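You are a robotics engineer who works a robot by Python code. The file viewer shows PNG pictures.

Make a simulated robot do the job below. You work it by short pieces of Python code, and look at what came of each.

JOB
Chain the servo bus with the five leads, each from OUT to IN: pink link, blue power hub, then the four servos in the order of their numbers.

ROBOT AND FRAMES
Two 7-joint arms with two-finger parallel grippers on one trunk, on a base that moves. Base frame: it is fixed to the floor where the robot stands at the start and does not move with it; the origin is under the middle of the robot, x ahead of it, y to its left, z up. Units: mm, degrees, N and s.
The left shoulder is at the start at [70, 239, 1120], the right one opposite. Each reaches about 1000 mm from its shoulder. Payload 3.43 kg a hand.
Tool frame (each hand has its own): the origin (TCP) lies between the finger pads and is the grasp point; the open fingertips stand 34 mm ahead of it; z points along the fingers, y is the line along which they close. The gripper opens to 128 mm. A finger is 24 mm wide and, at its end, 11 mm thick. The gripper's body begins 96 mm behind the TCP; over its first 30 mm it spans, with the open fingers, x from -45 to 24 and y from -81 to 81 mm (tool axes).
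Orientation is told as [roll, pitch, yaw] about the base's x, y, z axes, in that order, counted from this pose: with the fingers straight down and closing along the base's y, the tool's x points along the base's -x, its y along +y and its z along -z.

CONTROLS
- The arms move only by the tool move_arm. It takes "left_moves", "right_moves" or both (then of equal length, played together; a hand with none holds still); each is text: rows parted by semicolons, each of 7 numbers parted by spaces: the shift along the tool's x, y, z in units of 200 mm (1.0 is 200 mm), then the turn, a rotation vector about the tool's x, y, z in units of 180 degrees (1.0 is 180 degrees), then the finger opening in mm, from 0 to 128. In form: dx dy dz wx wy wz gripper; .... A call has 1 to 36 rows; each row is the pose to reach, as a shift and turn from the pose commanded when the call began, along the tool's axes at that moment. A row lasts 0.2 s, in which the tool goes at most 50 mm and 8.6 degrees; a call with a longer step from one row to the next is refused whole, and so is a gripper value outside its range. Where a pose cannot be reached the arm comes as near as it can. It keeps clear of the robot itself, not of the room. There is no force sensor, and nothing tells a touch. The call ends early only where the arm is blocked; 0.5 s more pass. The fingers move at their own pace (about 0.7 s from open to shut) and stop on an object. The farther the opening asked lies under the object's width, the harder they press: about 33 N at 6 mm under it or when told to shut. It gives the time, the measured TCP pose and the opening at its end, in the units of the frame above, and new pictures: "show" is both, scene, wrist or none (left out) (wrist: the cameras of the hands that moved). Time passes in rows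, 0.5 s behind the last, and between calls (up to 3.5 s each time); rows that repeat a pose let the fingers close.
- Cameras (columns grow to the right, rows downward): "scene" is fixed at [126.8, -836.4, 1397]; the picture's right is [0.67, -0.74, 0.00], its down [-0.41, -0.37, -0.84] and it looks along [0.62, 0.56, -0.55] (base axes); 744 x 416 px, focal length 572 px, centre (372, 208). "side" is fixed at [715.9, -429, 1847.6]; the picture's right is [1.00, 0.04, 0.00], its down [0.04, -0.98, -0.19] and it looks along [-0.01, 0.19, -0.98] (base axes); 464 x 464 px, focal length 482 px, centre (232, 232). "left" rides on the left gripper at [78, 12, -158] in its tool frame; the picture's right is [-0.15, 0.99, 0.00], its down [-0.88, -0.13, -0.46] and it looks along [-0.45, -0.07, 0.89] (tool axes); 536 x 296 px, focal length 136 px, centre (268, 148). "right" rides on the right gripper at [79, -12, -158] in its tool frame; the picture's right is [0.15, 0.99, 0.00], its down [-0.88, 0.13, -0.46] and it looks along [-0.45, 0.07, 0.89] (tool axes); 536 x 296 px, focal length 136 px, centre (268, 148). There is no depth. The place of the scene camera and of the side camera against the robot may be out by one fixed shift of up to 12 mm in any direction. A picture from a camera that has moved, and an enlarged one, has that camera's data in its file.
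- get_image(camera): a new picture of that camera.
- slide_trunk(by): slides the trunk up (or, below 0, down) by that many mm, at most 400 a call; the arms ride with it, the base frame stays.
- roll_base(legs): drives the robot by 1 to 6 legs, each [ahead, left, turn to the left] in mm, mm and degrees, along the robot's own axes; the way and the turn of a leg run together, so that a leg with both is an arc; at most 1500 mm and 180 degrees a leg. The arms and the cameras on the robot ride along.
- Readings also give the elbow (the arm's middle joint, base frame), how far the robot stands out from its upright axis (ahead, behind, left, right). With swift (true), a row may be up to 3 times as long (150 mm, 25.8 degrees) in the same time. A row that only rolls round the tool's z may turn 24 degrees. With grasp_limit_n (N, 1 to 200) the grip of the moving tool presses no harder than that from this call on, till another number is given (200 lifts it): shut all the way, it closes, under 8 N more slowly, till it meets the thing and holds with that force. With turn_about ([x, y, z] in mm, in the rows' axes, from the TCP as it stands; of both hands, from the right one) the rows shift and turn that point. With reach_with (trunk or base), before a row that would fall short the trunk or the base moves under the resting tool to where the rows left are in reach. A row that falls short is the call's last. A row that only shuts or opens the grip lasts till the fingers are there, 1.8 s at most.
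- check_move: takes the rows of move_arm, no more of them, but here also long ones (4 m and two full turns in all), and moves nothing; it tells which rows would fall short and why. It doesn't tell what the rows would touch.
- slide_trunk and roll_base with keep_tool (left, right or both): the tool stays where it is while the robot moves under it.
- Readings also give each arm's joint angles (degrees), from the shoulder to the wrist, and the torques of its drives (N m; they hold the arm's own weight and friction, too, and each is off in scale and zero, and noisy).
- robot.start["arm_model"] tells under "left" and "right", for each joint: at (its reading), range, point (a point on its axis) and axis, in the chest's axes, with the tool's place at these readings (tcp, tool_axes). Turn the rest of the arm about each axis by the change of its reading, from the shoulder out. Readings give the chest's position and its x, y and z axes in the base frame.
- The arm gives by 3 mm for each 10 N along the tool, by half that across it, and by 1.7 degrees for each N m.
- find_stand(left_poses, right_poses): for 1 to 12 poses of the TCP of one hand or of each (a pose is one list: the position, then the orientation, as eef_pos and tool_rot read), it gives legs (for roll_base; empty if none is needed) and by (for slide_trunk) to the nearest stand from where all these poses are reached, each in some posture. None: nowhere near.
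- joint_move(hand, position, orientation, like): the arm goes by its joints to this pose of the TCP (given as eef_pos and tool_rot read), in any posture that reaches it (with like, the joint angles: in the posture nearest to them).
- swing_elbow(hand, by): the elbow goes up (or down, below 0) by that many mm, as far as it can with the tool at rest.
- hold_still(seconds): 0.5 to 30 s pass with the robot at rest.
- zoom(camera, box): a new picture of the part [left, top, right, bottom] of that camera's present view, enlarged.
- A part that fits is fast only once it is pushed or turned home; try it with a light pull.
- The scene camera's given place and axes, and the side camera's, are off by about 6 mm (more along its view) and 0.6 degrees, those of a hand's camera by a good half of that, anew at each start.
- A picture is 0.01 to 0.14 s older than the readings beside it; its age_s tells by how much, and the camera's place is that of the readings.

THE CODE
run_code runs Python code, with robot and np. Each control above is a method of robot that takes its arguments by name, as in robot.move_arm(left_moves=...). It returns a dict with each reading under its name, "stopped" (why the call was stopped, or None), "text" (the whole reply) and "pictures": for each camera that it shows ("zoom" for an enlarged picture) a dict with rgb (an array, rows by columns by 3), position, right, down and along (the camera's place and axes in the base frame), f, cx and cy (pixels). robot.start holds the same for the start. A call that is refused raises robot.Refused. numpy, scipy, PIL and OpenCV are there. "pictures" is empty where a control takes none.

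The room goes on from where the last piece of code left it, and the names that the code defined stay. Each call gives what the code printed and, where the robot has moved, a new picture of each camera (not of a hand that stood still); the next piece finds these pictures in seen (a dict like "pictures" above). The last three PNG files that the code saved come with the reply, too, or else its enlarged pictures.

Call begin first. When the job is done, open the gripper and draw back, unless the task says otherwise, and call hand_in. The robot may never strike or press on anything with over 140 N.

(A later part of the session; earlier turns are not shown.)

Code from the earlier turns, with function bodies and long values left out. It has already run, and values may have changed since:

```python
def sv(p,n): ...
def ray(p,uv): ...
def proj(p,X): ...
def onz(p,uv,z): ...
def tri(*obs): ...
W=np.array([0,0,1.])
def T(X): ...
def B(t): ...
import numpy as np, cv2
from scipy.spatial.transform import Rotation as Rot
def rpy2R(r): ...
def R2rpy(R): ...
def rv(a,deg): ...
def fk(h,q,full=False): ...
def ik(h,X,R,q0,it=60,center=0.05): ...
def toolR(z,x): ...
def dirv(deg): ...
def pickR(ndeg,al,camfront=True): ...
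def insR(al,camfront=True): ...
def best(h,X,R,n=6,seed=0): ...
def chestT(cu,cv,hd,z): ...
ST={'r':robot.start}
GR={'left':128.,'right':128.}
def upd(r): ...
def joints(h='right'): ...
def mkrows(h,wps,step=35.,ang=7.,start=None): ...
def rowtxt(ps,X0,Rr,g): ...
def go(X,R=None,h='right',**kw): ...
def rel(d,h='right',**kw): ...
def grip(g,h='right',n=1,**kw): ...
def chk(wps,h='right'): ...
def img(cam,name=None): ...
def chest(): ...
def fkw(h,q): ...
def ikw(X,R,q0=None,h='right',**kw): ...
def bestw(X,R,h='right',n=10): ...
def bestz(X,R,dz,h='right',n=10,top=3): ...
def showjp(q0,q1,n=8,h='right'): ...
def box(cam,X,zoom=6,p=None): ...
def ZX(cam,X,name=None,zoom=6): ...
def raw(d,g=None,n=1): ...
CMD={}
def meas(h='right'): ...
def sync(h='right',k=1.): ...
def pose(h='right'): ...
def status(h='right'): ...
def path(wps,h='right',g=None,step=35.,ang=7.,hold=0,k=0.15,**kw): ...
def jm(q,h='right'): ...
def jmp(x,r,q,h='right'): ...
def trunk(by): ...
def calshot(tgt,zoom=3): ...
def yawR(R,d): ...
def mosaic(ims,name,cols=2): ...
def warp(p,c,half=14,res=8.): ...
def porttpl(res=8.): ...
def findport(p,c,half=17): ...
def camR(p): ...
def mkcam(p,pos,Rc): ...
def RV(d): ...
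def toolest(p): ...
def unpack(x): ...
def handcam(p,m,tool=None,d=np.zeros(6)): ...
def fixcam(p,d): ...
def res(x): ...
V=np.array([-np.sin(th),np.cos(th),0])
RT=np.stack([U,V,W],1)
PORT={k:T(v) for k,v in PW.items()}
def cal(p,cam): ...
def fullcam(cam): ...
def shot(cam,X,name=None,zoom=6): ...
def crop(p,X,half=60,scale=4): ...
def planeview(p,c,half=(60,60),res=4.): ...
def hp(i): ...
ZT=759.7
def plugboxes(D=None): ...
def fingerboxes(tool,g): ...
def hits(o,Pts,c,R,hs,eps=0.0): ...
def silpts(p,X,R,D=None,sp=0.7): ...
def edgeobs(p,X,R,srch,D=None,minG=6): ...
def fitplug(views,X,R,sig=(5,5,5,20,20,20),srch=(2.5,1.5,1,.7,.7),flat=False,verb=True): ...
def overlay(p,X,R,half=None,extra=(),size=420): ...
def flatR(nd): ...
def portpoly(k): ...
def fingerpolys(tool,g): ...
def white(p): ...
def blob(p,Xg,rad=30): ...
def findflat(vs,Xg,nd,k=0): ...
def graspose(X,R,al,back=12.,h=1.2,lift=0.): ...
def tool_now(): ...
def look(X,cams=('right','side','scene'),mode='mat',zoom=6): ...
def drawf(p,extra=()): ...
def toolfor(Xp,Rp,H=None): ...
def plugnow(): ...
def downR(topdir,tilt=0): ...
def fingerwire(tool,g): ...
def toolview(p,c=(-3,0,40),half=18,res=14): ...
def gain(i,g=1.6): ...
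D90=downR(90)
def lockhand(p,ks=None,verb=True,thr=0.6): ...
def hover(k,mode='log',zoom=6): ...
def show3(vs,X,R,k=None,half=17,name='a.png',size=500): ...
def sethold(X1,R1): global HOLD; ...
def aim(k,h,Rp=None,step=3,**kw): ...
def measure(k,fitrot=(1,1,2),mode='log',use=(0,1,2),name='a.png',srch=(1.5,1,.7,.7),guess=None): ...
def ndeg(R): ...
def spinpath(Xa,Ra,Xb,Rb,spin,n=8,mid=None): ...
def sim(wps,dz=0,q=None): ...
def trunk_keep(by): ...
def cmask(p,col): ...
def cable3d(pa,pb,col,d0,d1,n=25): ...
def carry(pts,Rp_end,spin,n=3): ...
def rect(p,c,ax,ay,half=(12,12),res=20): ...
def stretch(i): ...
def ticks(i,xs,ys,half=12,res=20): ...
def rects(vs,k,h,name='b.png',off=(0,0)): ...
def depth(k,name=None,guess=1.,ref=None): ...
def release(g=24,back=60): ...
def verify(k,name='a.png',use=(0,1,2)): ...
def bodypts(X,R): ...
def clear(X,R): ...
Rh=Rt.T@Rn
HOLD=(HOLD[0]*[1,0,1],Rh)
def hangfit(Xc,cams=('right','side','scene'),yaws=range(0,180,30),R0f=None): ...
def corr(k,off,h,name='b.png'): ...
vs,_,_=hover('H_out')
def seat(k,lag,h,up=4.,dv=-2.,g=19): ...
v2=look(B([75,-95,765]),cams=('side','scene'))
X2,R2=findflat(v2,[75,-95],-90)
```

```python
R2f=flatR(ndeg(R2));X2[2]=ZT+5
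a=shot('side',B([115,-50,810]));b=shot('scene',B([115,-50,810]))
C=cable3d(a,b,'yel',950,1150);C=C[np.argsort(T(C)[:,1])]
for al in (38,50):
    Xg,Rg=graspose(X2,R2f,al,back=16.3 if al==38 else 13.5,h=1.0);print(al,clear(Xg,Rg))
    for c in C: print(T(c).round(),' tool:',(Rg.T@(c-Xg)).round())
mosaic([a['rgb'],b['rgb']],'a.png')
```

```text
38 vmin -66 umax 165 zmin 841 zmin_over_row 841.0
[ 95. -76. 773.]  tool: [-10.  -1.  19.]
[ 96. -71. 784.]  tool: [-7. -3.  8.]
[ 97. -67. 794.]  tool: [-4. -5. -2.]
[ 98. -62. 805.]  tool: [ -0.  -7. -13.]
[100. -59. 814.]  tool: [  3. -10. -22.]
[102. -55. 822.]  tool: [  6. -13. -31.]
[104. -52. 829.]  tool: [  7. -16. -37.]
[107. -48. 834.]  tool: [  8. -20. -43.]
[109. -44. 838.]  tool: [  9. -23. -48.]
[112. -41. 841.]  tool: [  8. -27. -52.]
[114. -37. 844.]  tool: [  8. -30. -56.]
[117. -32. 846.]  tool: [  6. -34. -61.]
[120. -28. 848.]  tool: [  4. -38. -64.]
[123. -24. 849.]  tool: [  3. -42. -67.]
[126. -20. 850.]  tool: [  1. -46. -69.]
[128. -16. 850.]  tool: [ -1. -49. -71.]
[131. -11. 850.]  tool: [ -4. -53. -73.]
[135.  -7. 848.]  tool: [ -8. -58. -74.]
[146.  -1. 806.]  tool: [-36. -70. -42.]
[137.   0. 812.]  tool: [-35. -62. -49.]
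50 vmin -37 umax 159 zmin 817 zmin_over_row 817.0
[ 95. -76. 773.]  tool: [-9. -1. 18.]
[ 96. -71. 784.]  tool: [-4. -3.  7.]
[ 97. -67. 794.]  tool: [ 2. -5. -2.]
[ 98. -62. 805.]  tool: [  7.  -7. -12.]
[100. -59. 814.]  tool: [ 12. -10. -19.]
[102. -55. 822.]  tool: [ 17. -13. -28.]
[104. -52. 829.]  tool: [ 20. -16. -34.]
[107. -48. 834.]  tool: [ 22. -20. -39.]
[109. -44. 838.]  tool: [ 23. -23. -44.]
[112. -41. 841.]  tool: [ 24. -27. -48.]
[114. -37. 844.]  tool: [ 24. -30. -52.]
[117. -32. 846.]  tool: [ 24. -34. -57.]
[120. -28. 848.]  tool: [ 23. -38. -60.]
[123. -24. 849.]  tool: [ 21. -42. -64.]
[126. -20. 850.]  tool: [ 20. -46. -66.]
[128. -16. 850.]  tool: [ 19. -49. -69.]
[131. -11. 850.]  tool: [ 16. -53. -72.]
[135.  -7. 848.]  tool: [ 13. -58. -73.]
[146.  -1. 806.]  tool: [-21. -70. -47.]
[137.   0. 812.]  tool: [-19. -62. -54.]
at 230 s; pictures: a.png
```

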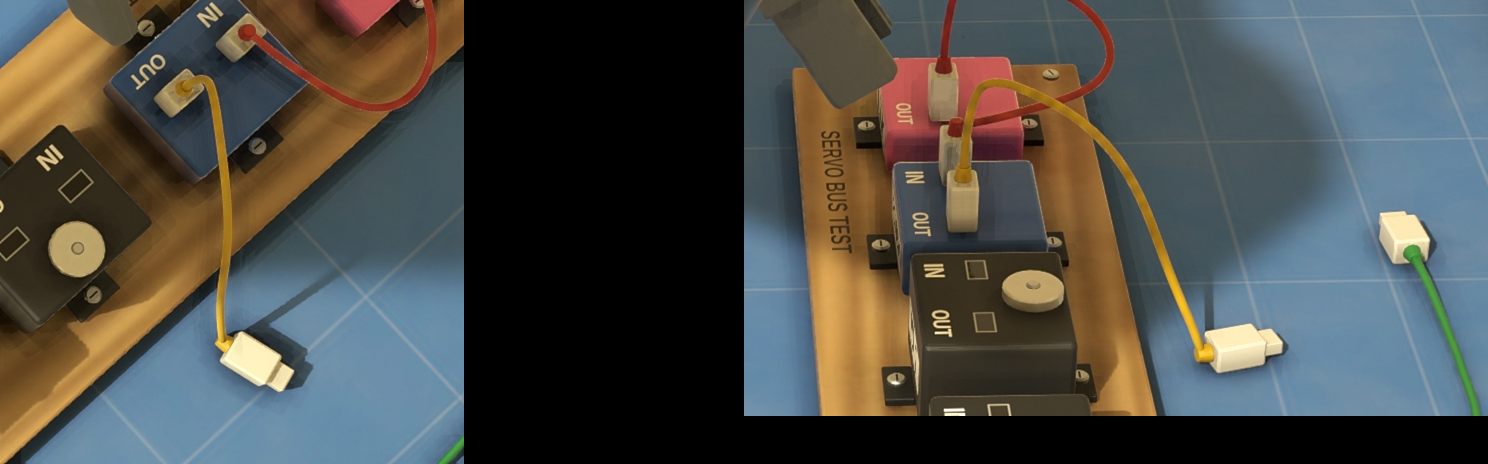

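```python
Xg,Rg=graspose(X2,R2f,36,back=16.8,h=1.0)
X,R=pose();go(B([120,20,925]),R,g=40)
X,R=pose();w1=spinpath(X,R,Xg+RT@[0,-15,110],Rg,-1);sim(w1[1::2]+[(Xg,Rg)]);chk(w1+[(Xg,Rg)])
```

```text
[113.  -7. 920.] [ 73.  21. -92.  98.  41. -88.  53.] e0 mg27 elb [-231.   94. 1162.] wr [ 103.  120. 1119.]
[107. -34. 915.] [  80.   23. -103.   96.   44.  -77.    8.] e0 mg38 elb [-237.   84. 1205.] wr [  87.   95. 1111.]
[100. -61. 910.] [  86.   23. -112.   93.   46.  -67.  -37.] e0 mg35 elb [-239.   79. 1239.] wr [  71.   70. 1104.]
[ 94. -88. 905.] [  90.   22. -120.   90.   48.  -57.  -83.] e0 mg27 elb [-236.   78. 1266.] wr [  55.   45. 1096.]
[ 94. -73. 795.] [  77.   20. -118.   83.   37.  -55.  -80.] e0 mg29 elb [-224.   91. 1175.] wr [ 55.  60. 986.]
right hand would fall short: row 8, 9, 10 (row 8: the arm would meet the robot's body; short by 1.0 mm and 15.0 degrees; another posture of the arm reaches the last pose; with reach_with the robot looks for a place from which the rows are in reach)
at 231 s; pictures: scene, right, side
```

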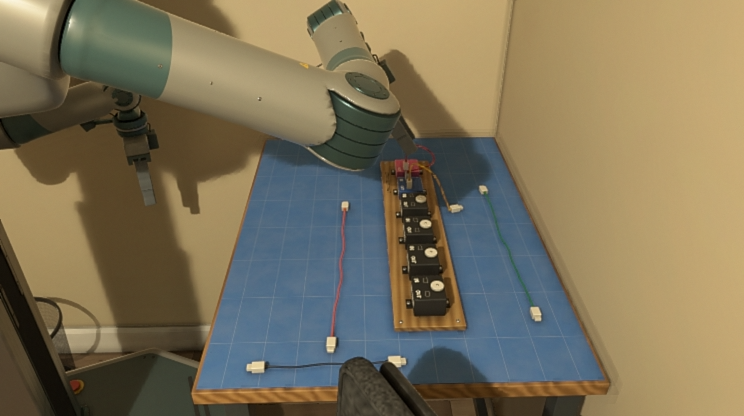

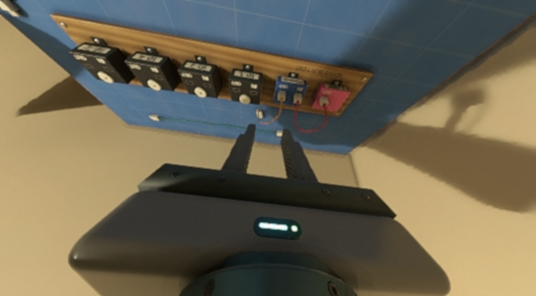

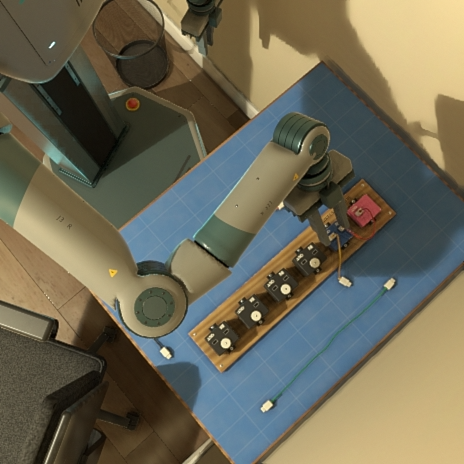

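```python
status()
X,R=pose()
for a in (-150,-170,-190):
    print(a);chk([(X,R@rv([0,0,1],a*t)) for t in np.linspace(0,1,9)[1:]])
print('lower');chk(spinpath(X,R,Xg+RT@[0,-15,60],Rg,-1)+[(Xg,Rg)])
print('pos first');Xh=Xg+RT@[0,-15,110];Rs=Rg@rv([0,0,1],160);chk([(Xh,Rs)]+spinpath(Xh,Rs,Xh,Rg,-1)+[(Xg,Rg)])
bestw(Xg,Rg,n=16)
```

```text
r t 230.5 T [119.83  19.84 925.06] err [-0.97 -0.91  0.34] [ 0.05 -0.18 -0.05] z [ 0.   -0.53 -0.85] g 39.9 q [  64.   18.  -80.  101.   34. -100.   96.] elb [-219.  113. 1106.]
-150
every row is in reach
-170
every row is in reach
-190
right hand would fall short: row 8 (row 8: the arm would meet the robot's body; short by 1.0 mm and 33.0 degrees; another posture of the arm reaches the last pose; with reach_with the robot looks for a place from which the rows are in reach)
lower
right hand would fall short: row 8, 9 (row 8: the arm would meet the robot's body; short by 1.0 mm and 16.0 degrees; another posture of the arm reaches the last pose; with reach_with the robot looks for a place from which the rows are in reach)
pos first
right hand would fall short: row 10, 11, 12 (row 10: the arm would meet the robot's body; short by 0.0 mm and 15.0 degrees; another posture of the arm reaches the last pose; with reach_with the robot looks for a place from which the rows are in reach)
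   mg 46 [  55.   23.  -80.   83.   24.  -68. -106.] elb [-266.  142. 1053.]
   mg 14 [  64.   24.  -95.   83. -150.   64.   84.] elb [-258.  116. 1101.]
   mg 4 [ 25. -16.   2.  83. 160.  71.   6.] elb [-76. 364. 919.]
at 231 s; pictures: scene, side
```

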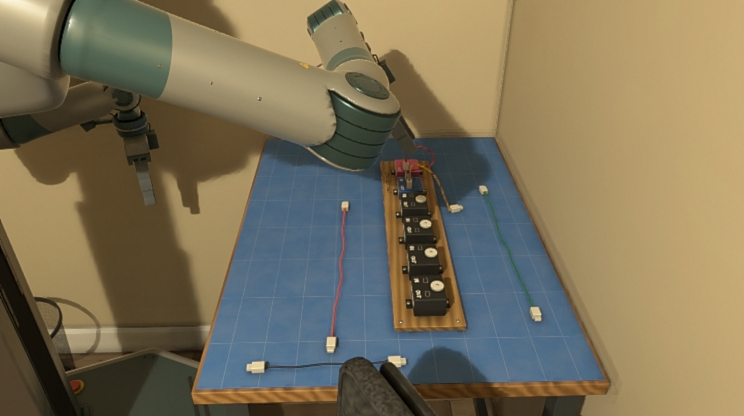

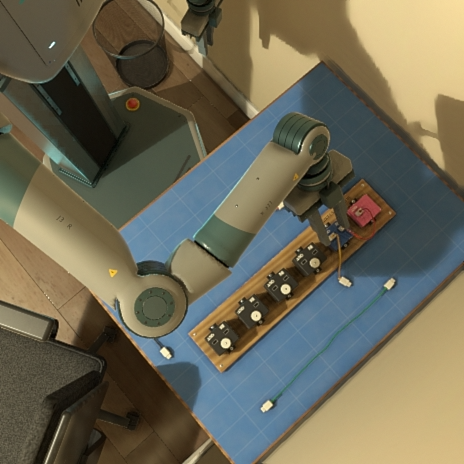

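```python
Xh=Xg+RT@[0,-10,125]
q,e,mg=ikw(Xh,Rg,[62,25,-85,90,30,-66,-100],center=0);print(q,e);showjp(joints(),q,4)
try:
    jmp(Xh,Rg,q);status()
    chk([(Xg,Rg)])
except robot.Refused as e: print(e)
```

```text
[  69.06   27.29  -84.51   92.44   36.5   -75.94 -103.7 ] 5.028342768803965e-13
0.0 [  64.   18.  -80.  101.   34. -100.   96.] tcp [119.  23. 928.] wr [ 118.  148. 1128.] elb [-218.  116. 1106.]
0.25 [ 66.  21. -81.  99.  35. -94.  46.] tcp [115.  -3. 923.] wr [ 105.  124. 1122.] elb [-233.  111. 1115.]
0.5 [ 67.  23. -82.  97.  35. -88.  -4.] tcp [110. -30. 920.] wr [  90.   99. 1117.] elb [-248.  106. 1124.]
0.75 [ 68.  25. -83.  94.  36. -82. -54.] tcp [103. -56. 919.] wr [  74.   74. 1114.] elb [-263.  102. 1133.]
1.0 [  69.   27.  -85.   92.   36.  -76. -104.] tcp [ 94. -83. 920.] wr [  55.   50. 1111.] elb [-278.  100. 1142.]
r t 235.8 T [ 93.63 -83.44 919.2 ] err [0. 0. 0.] [0. 0. 0.] z [ 0.16 -0.56 -0.81] g 39.9 q [  69.   27.  -84.   93.   37.  -77. -104.] elb [-282.   99. 1141.]
every row is in reach
at 236 s; pictures: scene, right, side
```

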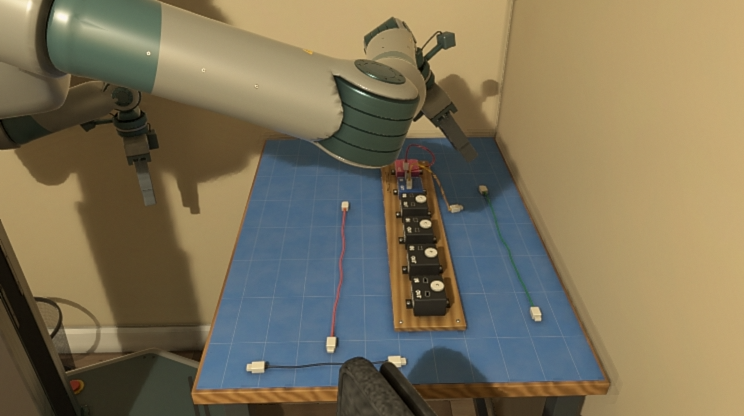

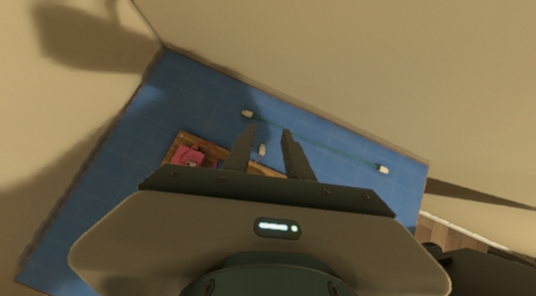

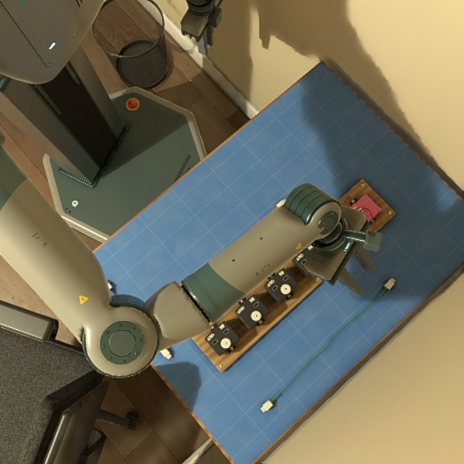

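```python
CMD['right']=(Xh.copy(),Rg.copy());sync('right',0.4)
Hs=(Rg.T@(X2-Xg),Rg.T@R2f)
Xe,Re=toolfor(B([75,-5,840]),D90,Hs)
chk([(Xg,Rg),(Xg+[0,0,50],Rg)]+spinpath(Xg+[0,0,50],Rg,Xe,Re,1)+[toolfor(B(PORT['A_in']),D90,Hs)])
go(Xg+RT@[0,-6,50],Rg,step=15);go(Xg+[0,0,20],Rg,step=3);status()
vs=look(X2);X3,R3=fitplug(vs[:1],X2,R2f,flat=True,srch=(3,2,1.5,1,.7,.7))
mosaic([drawf(p) for p in vs]+[overlay(vs[0],X3,R3)],'a.png')
```

```text
right hand would fall short: row 11, 12 (row 11: joint 3, 7 at its end (1 is at the shoulder); short by 1.0 mm and 35.0 degrees; another posture of the arm reaches the last pose; with reach_with the robot looks for a place from which the rows are in reach)
r t 239.9 T [ 93.67 -73.12 815.31] err [0.53 0.59 0.29] [-0.04  0.13  0.  ] z [ 0.16 -0.56 -0.81] g 39.5 q [  61.   25.  -88.   86.   28.  -69. -101.] elb [-270.  120. 1089.]
plug [100.35 -99.26 764.79] n [ 0.29 -0.96 -0.  ] w [0.96 0.29 0.01]  right:109/0.16/-0.16
at 240 s; pictures: scene, right, side, a.png
```

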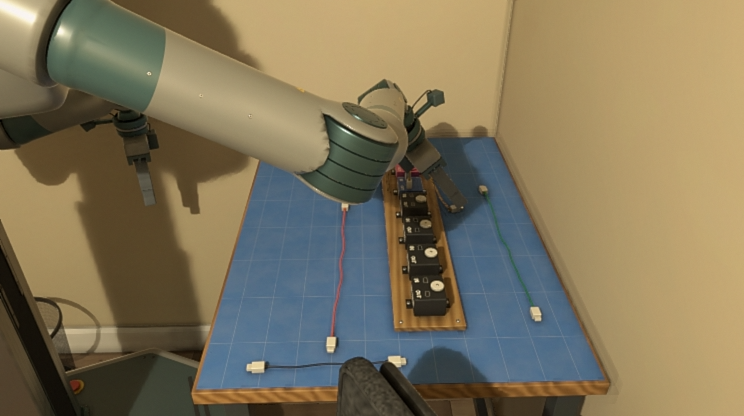

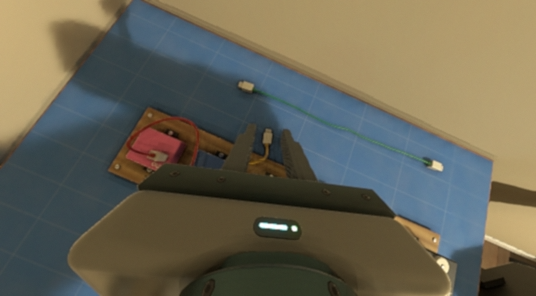

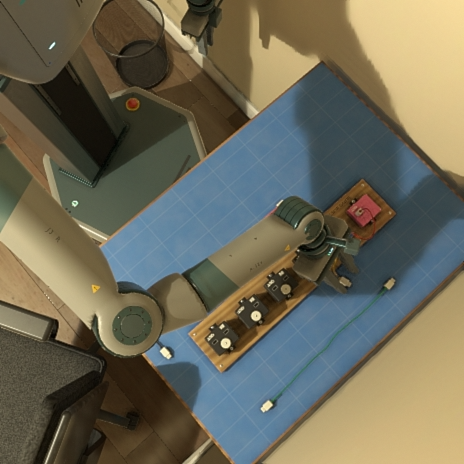

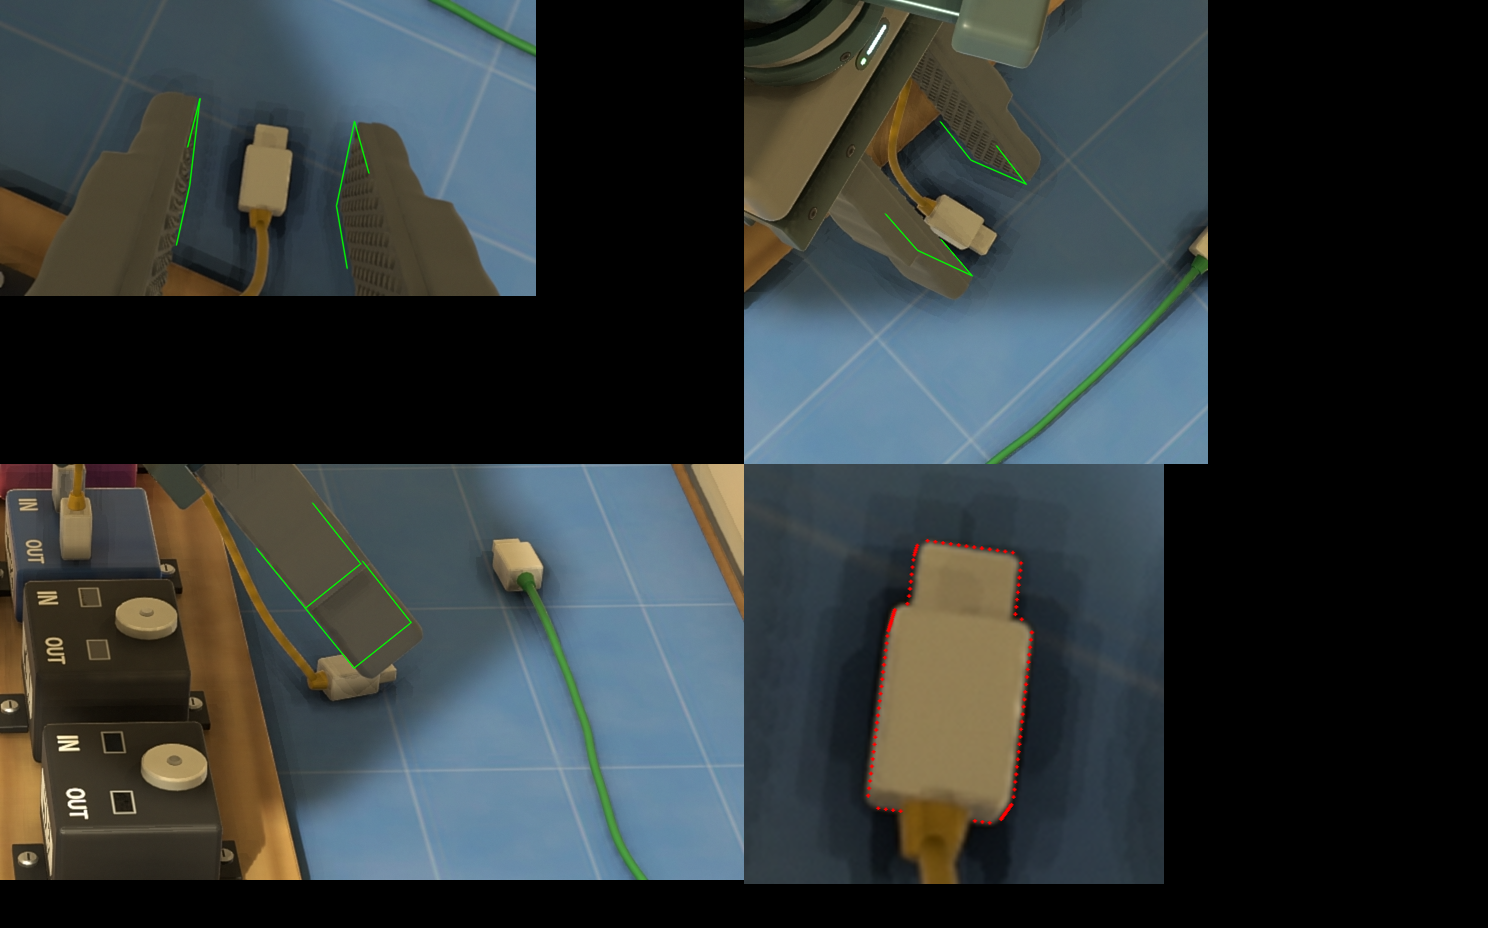

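```python
lib8=r'''
def rowtxt(ps,X0,Rr,g):
    out=[];prev=np.zeros(3)
    for X,R in ps:
        w=Rot.from_matrix(Rr.T@R).as_rotvec();n=np.linalg.norm(w)
        if n>1e-6:
            w2=w-2*np.pi*w/n
            if np.linalg.norm(w2-prev)<np.linalg.norm(w-prev): w=w2
        prev=w;out.append(' '.join('%.5f'%v for v in np.r_[Rr.T@(X-X0)/200,w/np.pi])+' %.1f'%g)
    return '; '.join(out)
def path(wps,h='right',g=None,step=35.,ang=7.,hold=0,k=0.15,**kw):
    if g is not None: GR[h]=g
    X0,Rr=pose(h);ps=mkrows(h,wps,step,ang);ps+=[ps[-1]]*hold
    while ps:
        n=1
        while n<min(36,len(ps)) and Rot.from_matrix(Rr.T@ps[n][1]).magnitude()<2.4: n+=1
        c,ps=ps[:n],ps[n:]
        r=upd(robot.move_arm(**{h+'_moves':rowtxt(c,X0,Rr,GR[h])},**kw))
        if r.get('stopped'): 
            sync(h);raise RuntimeError('stopped: '+str(r['stopped']))
        X0,Rr=c[-1];CMD[h]=(X0,Rr)
        if np.linalg.norm(meas(h)[0]-X0)>15 or Rot.from_matrix(Rr.T@meas(h)[1]).magnitude()>0.08:
            print(r['text']);sync(h);raise RuntimeError('far from aim')
    if k: sync(h,k)
    return r
'''
open('lib8.py','w').write(lib8);exec(lib8)
chk([(Xg,Rg),(Xg+[0,0,50],Rg)]+spinpath(Xg+[0,0,50],Rg,Xe,Re,1)+[toolfor(B(PORT['A_in']),D90,Hs)])
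go(Xg+[0,0,4],Rg,step=3);status()
vs=look(X2);X3,R3=fitplug(vs[:1],X2,R2f,flat=True,srch=(3,2,1.5,1,.7,.7))
ims=[overlay(p,X3,R3,half=25,extra=fingerwire(p['tl'],p['g']),size=500) for p in vs];mosaic(ims,'a.png',3)
```

```text
every row is in reach
r t 241.7 T [ 93.79 -73.21 799.19] err [ 1.2   0.07 -0.39] [-0.04  0.13  0.  ] z [ 0.16 -0.56 -0.81] g 39.5 q [  60.   24.  -88.   84.   27.  -67. -100.] elb [-266.  125. 1081.]
plug [100.77 -99.58 764.81] n [ 0.29 -0.96 -0.  ] w [0.96 0.29 0.02]  right:108/0.18/-0.17
at 242 s; pictures: scene, right, side, a.png
```

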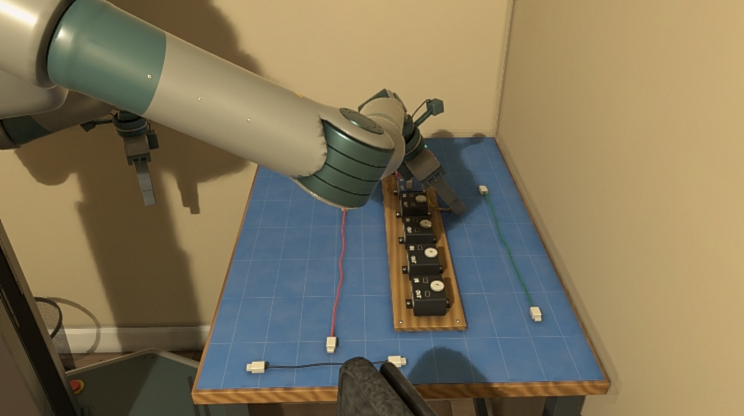

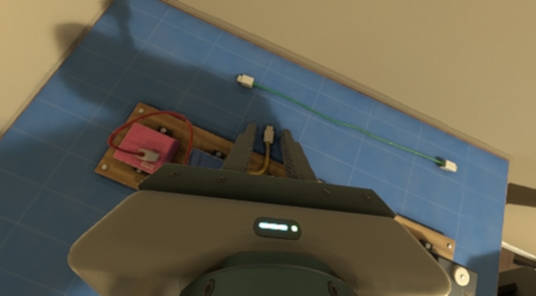

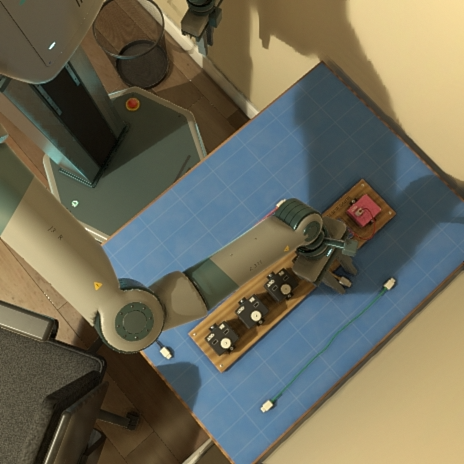

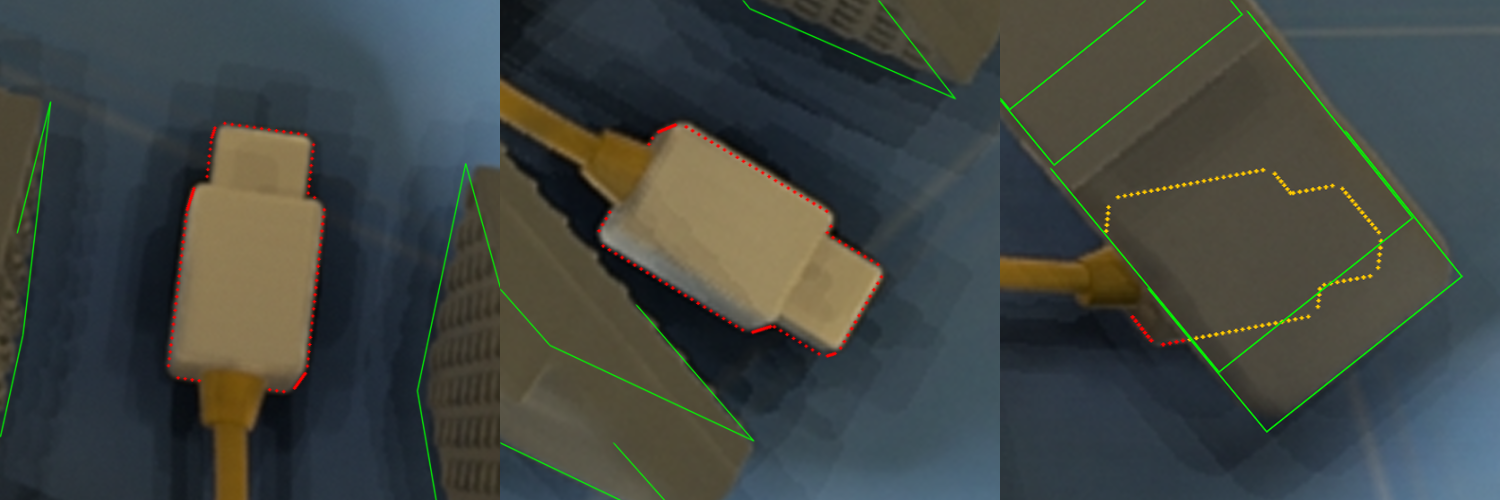

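```python
def grab(Xg,Rg,X2,R2f):
    global HOLD,Rh
    go(Xg,Rg,step=3);grip(18);grip(0);status()
    Xt,Rt=pose();t=Rt.T@(X2-Xt);t[1]=0;Rh=Rt.T@R2f;HOLD=(t,Rh)
grab(Xg,Rg,X2,R2f)
rel([0,0,35],step=6)
wps=carry([[88,-92,828],[65,-72,850],[56,-38,855],[72,0,845]],D90,+1)
chk(wps);print([clear(*w) for w in wps[::3]])
ims=[]
for i in range(4):
    path(wps[3*i:3*i+3],ang=5,step=10);ims.append(shot('side',B([100,-40,830]),zoom=4)['rgb'])
status();mosaic(ims,'a.png')
```

```text
r t 243.7 T [ 93.66 -73.13 795.57] err [ 0.84 -0.1   3.63] [-0.19 -0.42  0.06] z [ 0.16 -0.56 -0.81] g 1.7 q [  60.   24.  -88.   84.   27.  -67. -100.] elb [-266.  126. 1076.]
every row is in reach
['vmin -66 umax 163 zmin 884 zmin_over_row 884.0', 'vmin -53 umax 140 zmin 879 zmin_over_row 896.0', 'vmin -24 umax 107 zmin 883 zmin_over_row 971.0', 'vmin 36 umax 145 zmin 891 zmin_over_row 991.0']
r t 257.1 T [ 72.05  30.87 872.15] err [0.38 0.02 0.05] [-0.09 -0.05  0.02] z [ 0.   -0.81 -0.59] g 1.7 q [ 17.   2. -37. 107. -33. -88.  52.] elb [-204.  368.  876.]
at 257 s; pictures: scene, right, side, a.png
```

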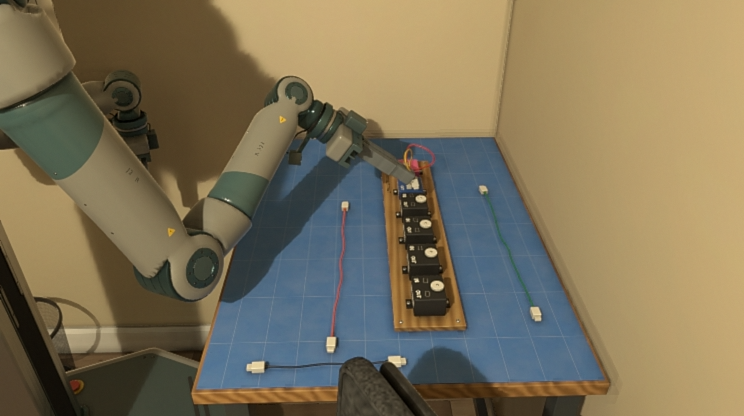

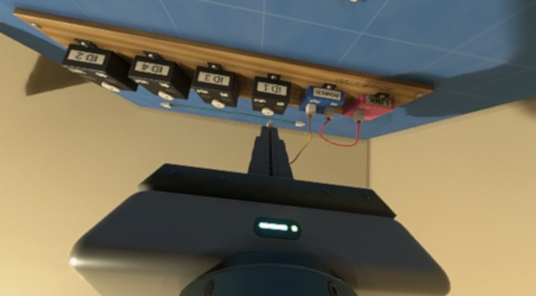

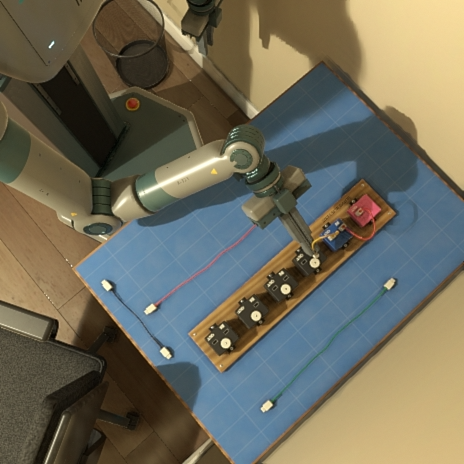

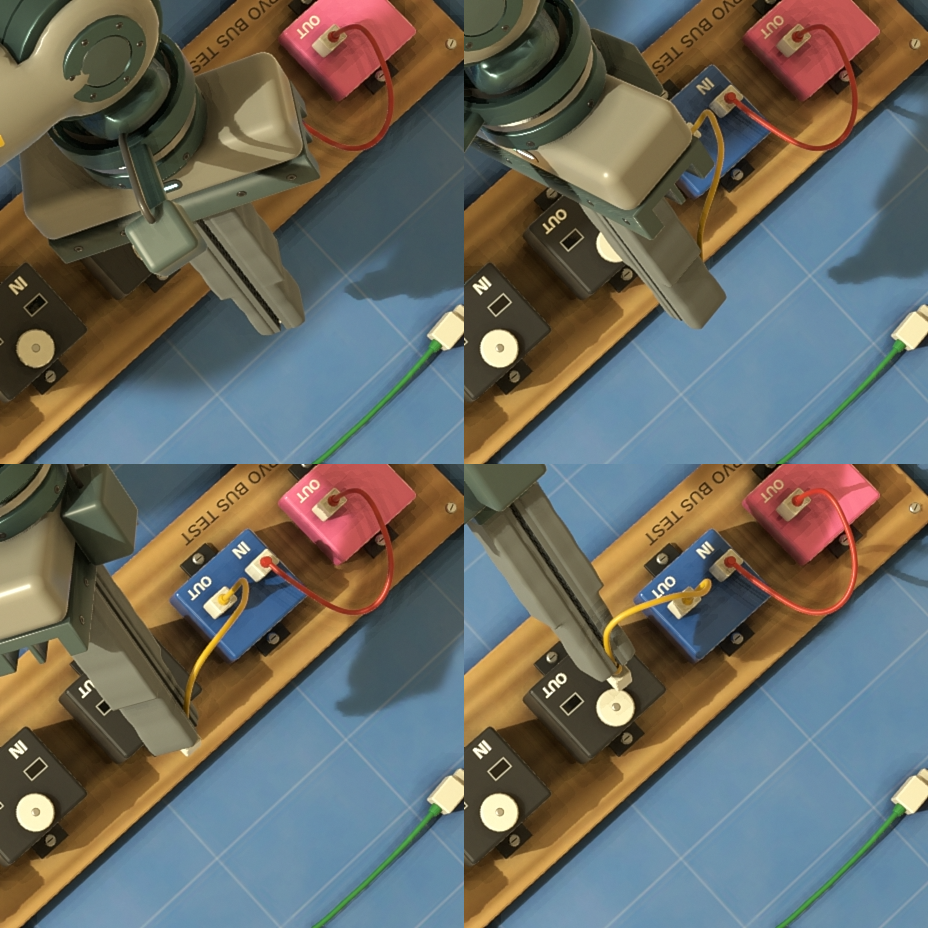

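```python
Xp,Rp=plugnow();vs=look(Xp);mosaic([p['rgb'] for p in vs],'a.png')
ims=[crop(p,Xp,80,3)['rgb'] for p in vs];mosaic(ims,'b.png',3)
```

```text
at 257 s; pictures: a.png, b.png
```

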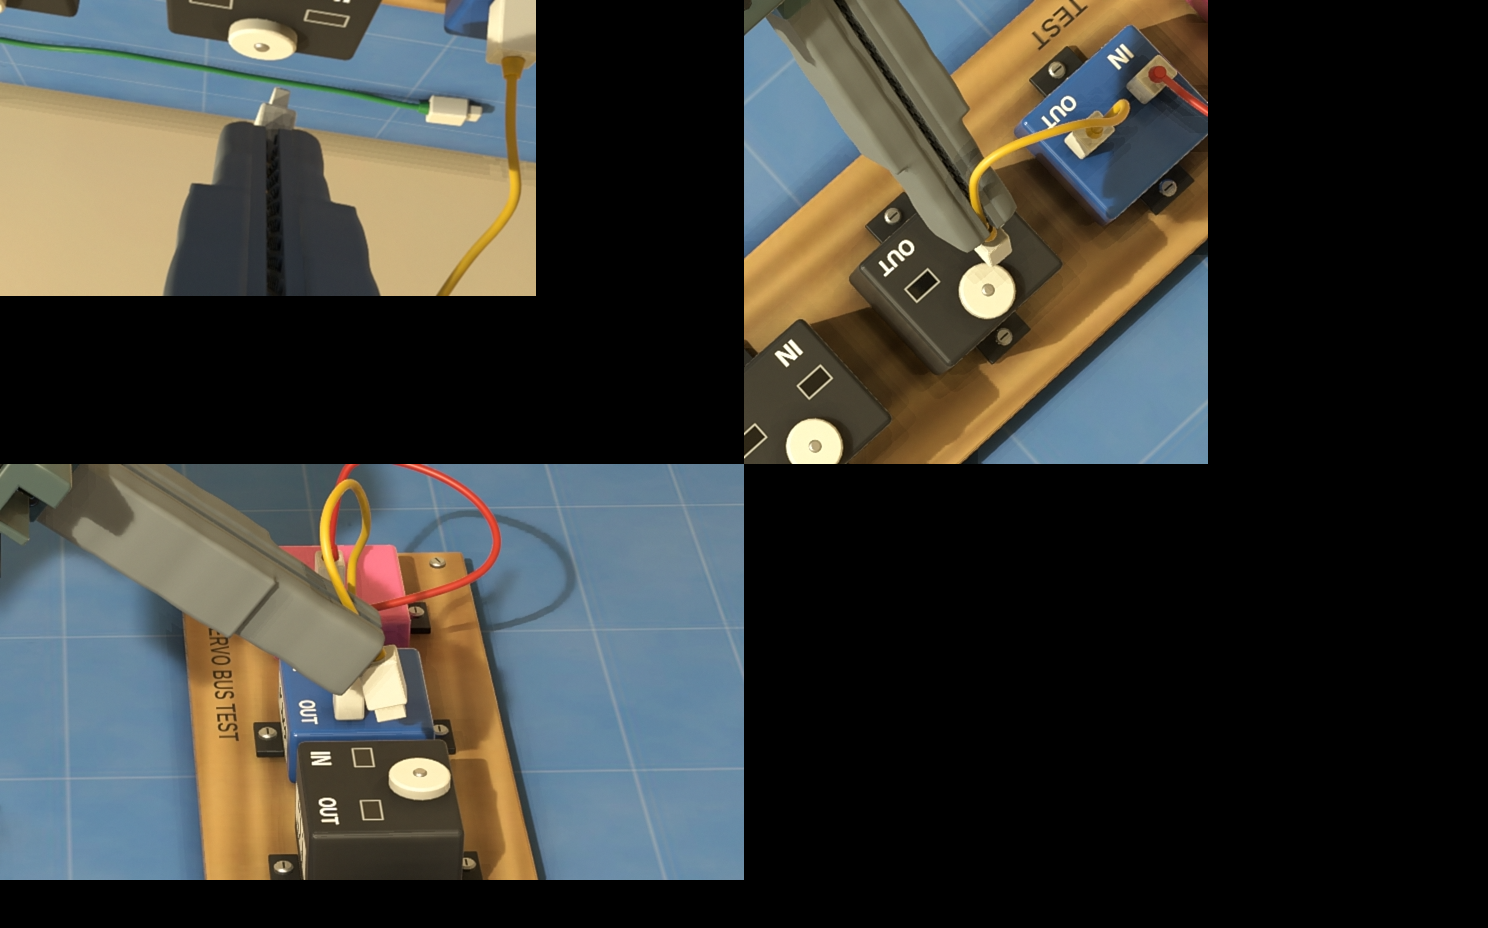

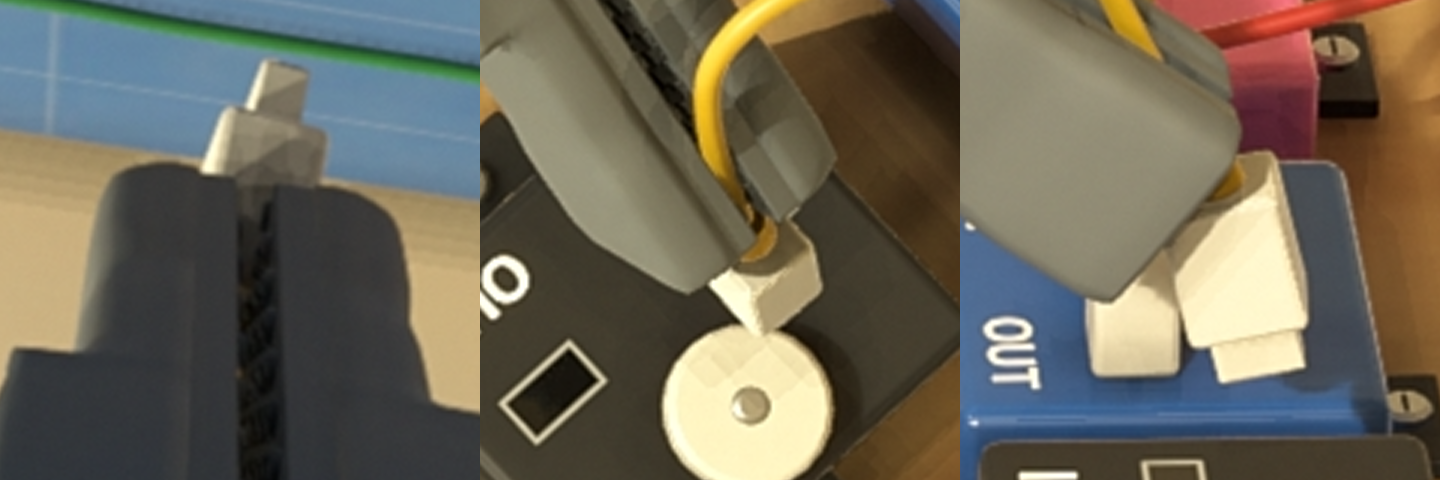

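```python
X,R=pose()
Xd,e=tri((vs[1],(992-744,250)),(vs[2],(384,685-464)));print(T(Xd),R.T@(Xd-X))
HINGE=np.array([-6,0,33.])
def athinge(t,R): return B(t)-R@HINGE,R
print(T(X+R@HINGE))
Rv=toolR(-W*np.cos(np.radians(15))-V*np.sin(np.radians(15)),dirv(172))
Rs=[r for x,r in spinpath(X,R,X,Rv,-1,6)]
pts=[[70,-20,862],[72,-45,862],[82,-68,858],[96,-88,848],[110,-105,832],[120,-120,812]]
wps=[athinge(p,r) for p,r in zip(pts,Rs)];sim(wps);chk(wps);print([clear(*w) for w in wps])
```

```text
[ 73.34  -5.84 840.14] [ 4.33  1.26 48.51]
[ 72.07   0.64 857.62]
[ 69.   8. 880.] [ 23.   5. -36. 105. -22. -94.  38.] e0 mg21 elb [-203.  325.  897.] wr [  69.  182. 1039.]
[ 69. -19. 883.] [ 29.   7. -36. 101. -12. -97.  25.] e0 mg18 elb [-203.  280.  922.] wr [  69.  136. 1061.]
[ 78. -46. 883.] [ 36.   8. -37.  93.  -1. -99.  14.] e0 mg16 elb [-198.  239.  952.] wr [  78.   88. 1077.]
[ 91. -69. 876.] [ 43.   9. -40.  84.   9. -97.   2.] e0 mg18 elb [-189.  204.  986.] wr [  91.   41. 1084.]
[104. -91. 862.] [ 49.   9. -43.  72.  19. -94. -11.] e0 mg21 elb [-174.  178. 1020.] wr [ 104.   -4. 1081.]
[ 114. -111.  844.] [ 55.   7. -47.  58.  29. -88. -27.] e0 mg27 elb [-151.  159. 1055.] wr [ 114.  -50. 1072.]
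every row is in reach
['vmin 44 umax 158 zmin 904 zmin_over_row 983.0', 'vmin -2 umax 157 zmin 916 zmin_over_row 968.0', 'vmin -53 umax 159 zmin 919 zmin_over_row 940.0', 'vmin -99 umax 160 zmin 921 zmin_over_row 934.0', 'vmin -138 umax 158 zmin 919 zmin_over_row 919.0', 'vmin -171 umax 169 zmin 914 zmin_over_row 914.0']
at 257 s; pictures: scene, side
```

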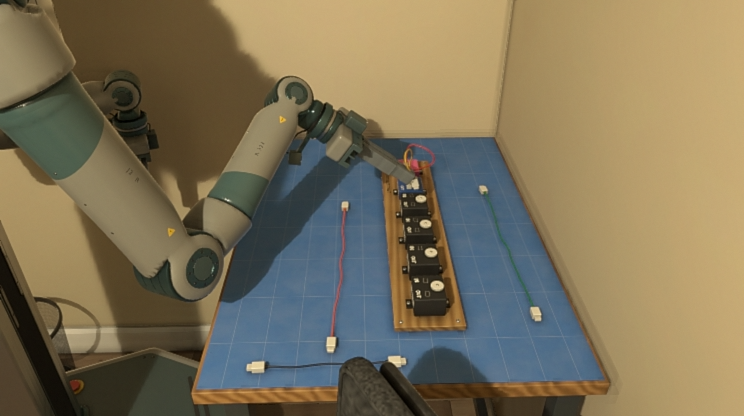

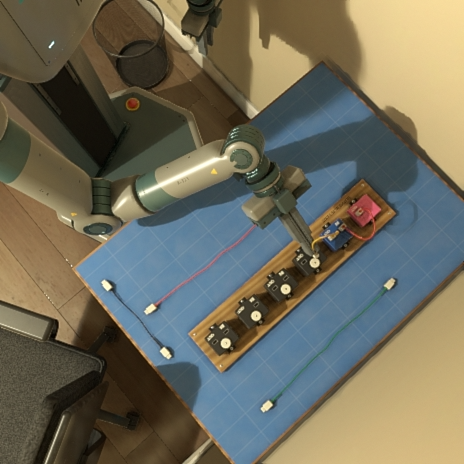

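```python
path(wps,ang=5,step=10);status();upd(robot.hold_still(seconds=2))
X,R=pose();Xc=X+R@HINGE+[0,0,-15]
X2,R2=hangfit(Xc)
b=shot('scene',B([130,-60,810]),'b',zoom=5)
```

```text
r t 262.4 T [ 113.93 -110.67  843.78] err [-0.72  0.07  0.62] [-0.15 -0.33 -0.05] z [ 0.   -0.26 -0.97] g 1.7 q [ 52.   5. -40.  60.  22. -91. -30.] elb [-150.  171. 1037.]
[71, 69, 48, 41, 39, 35] [ 117.99 -120.65  787.61] n [ 0.06 -0.01 -1.  ] normal [0.99 0.08 0.06] 4.8756745506321275
at 264 s; pictures: scene, right, side, a.png, b.png
```

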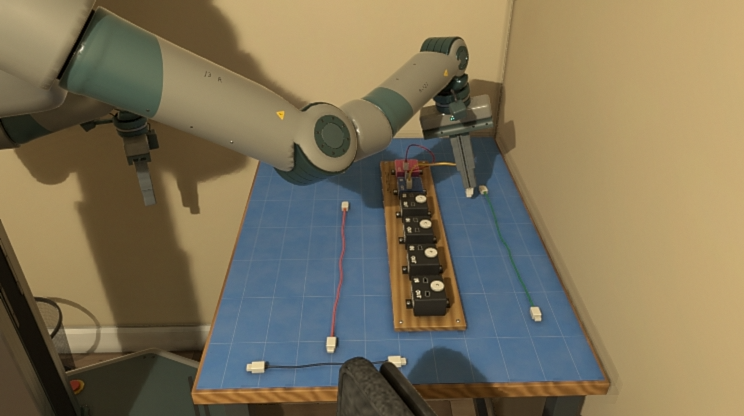

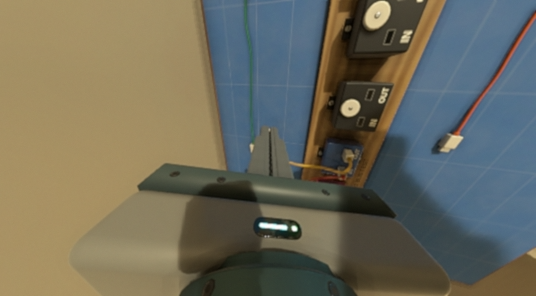

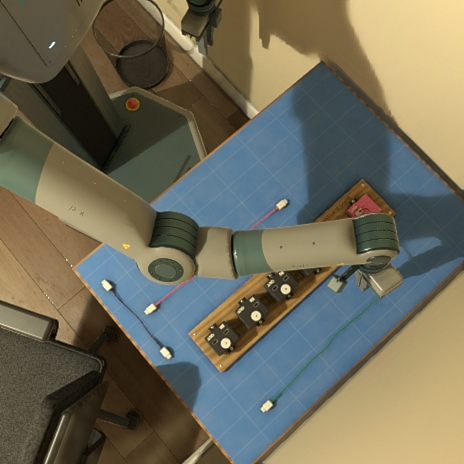

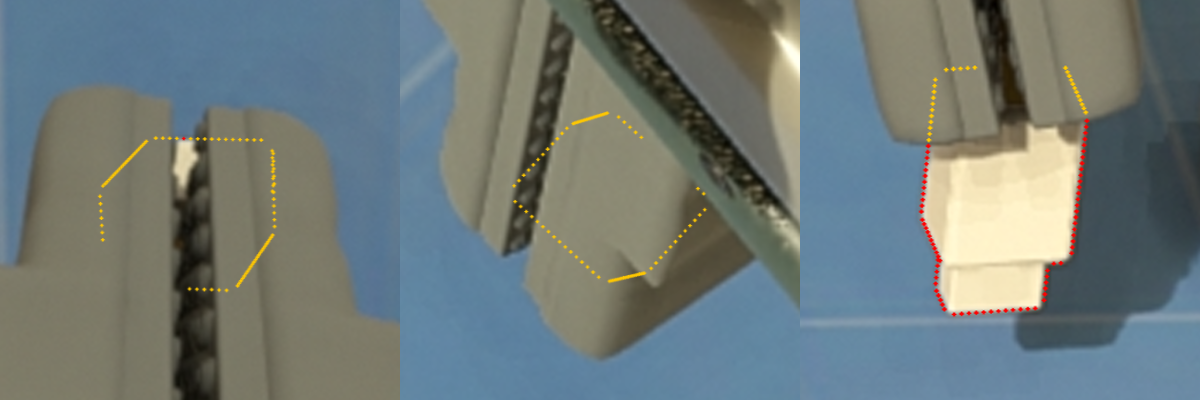

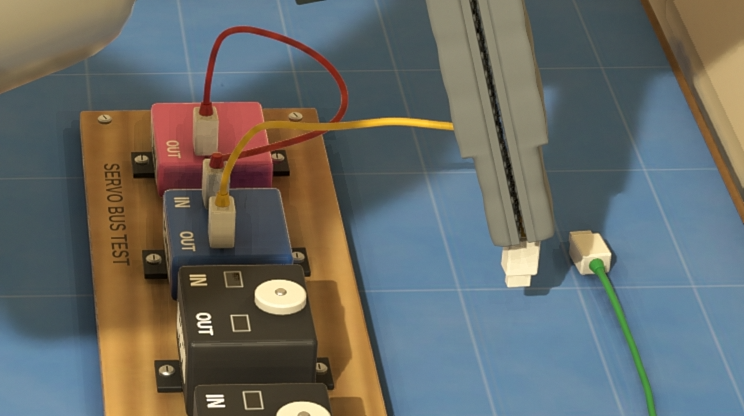

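```python
def leanR(d,ang,xdir): return toolR(-W*np.cos(np.radians(ang))-dirv(d)*np.sin(np.radians(ang)),dirv(xdir))
Rv=leanR(140,32,172)
w=[athinge([140,-130,812],Rv)];sim(w);chk(w);print(clear(*w[0]))
path(w,ang=4,step=6);upd(robot.hold_still(seconds=2))
ims=[shot('scene',B([130,-115,790]))['rgb']]
path([athinge([140,-130,794],Rv)],step=3);ims.append(shot('scene',B([130,-115,790]))['rgb'])
path([athinge([130,-124,787],Rv),athinge([122,-116,783],Rv)],step=2);ims.append(shot('scene',B([130,-115,790]))['rgb']);status()
ims.append(shot('side',B([130,-115,780]))['rgb'][:416])
mosaic(ims,'a.png')
```

```text
[ 121. -119.  837.] [ 43.  13. -35.  71.  33. -71. -37.] e0 mg36 elb [-218.  191.  992.] wr [  25.  -38. 1038.]
every row is in reach
vmin -167 umax 129 zmin 882 zmin_over_row 882.0
r t 273.1 T [ 103.09 -104.93  808.23] err [-0.49 -0.42 -1.13] [-0.12 -0.13  0.01] z [ 0.41 -0.34 -0.85] g 1.7 q [ 38.  14. -33.  75.  31. -70. -38.] elb [-236.  208.  969.]
at 273 s; pictures: scene, right, side, a.png
```

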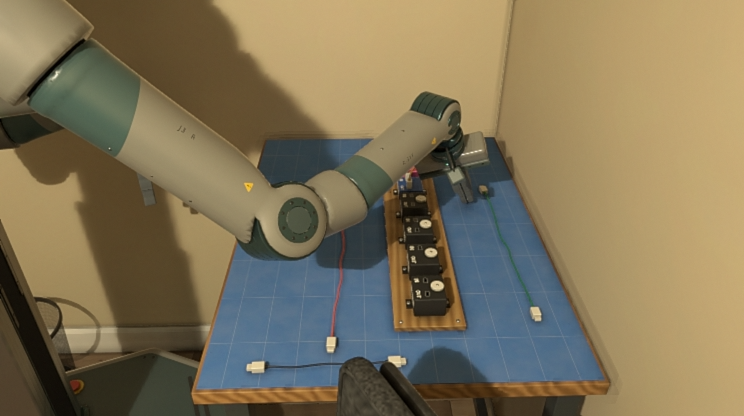

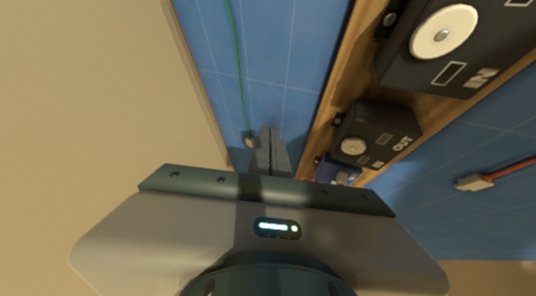

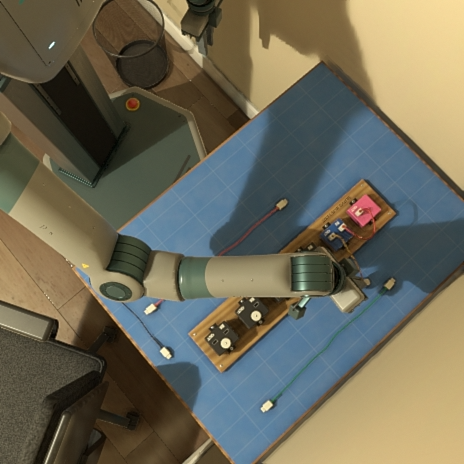

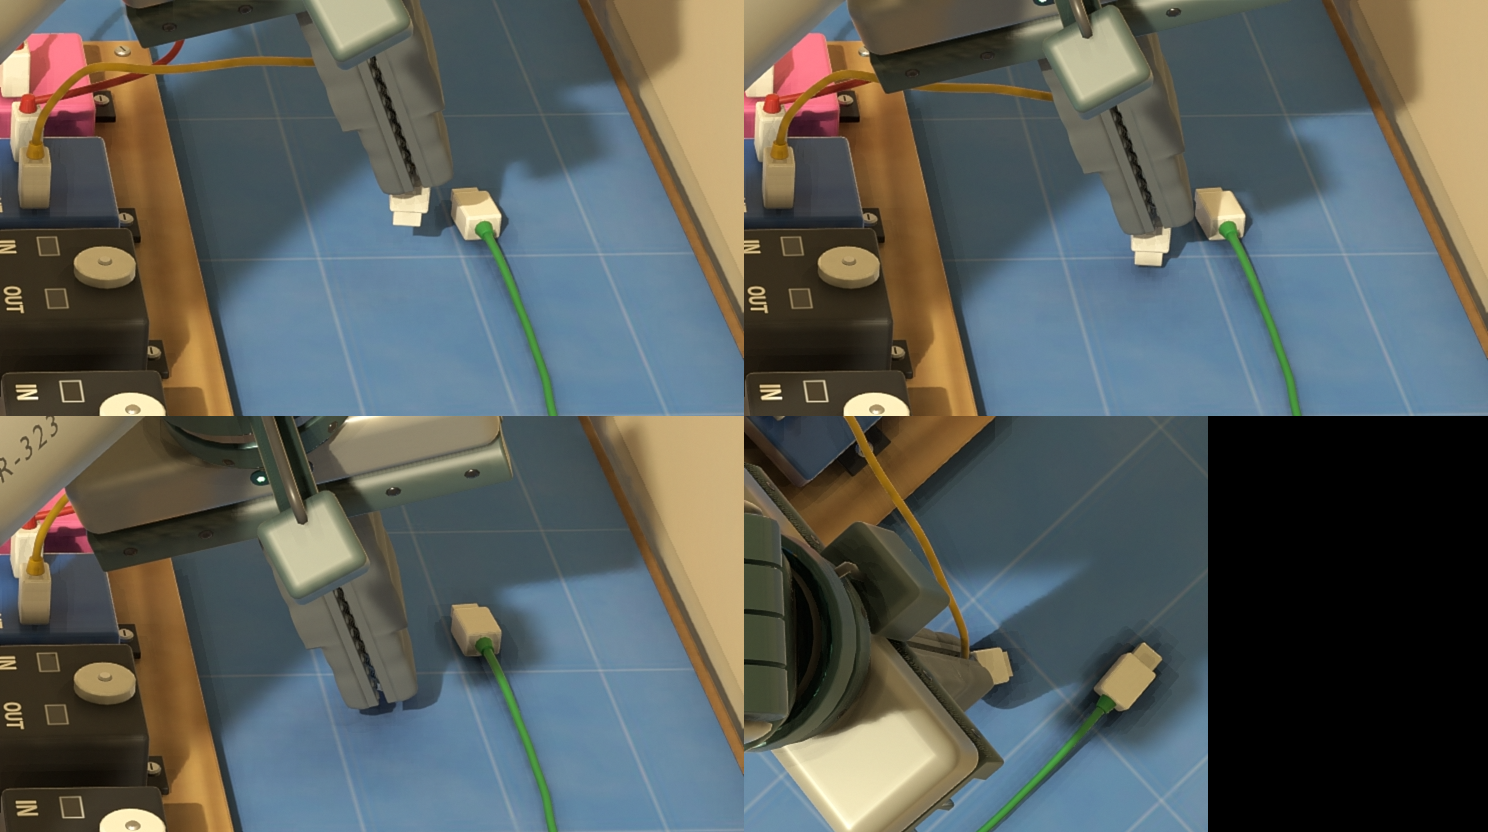

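```python
path([athinge([120,-108,781],Rv),athinge([124,-94,780],Rv)],step=2)
ims=[shot('side',B([130,-100,780]))['rgb']]
grip(6,n=2);grip(10,n=2);grip(16,n=3);ims.append(shot('side',B([130,-100,780]))['rgb'])
X,R=pose();go(X+RT@[-30,0,25],R,step=4);go(X+RT@[-50,0,110],R,step=10);status()
ims.append(shot('side',B([130,-80,780]))['rgb']);ims.append(shot('scene',B([130,-80,790]))['rgb'])
mosaic(ims,'a.png')
```

```text
r t 288.1 T [ 54.82 -82.89 915.42] err [-1.5  -0.87 -0.12] [ 0.05 -0.12  0.  ] z [ 0.41 -0.34 -0.85] g 16.0 q [ 40.  21. -30.  94.  36. -86. -32.] elb [-287.  193.  986.]
at 288 s; pictures: scene, right, side, a.png
```

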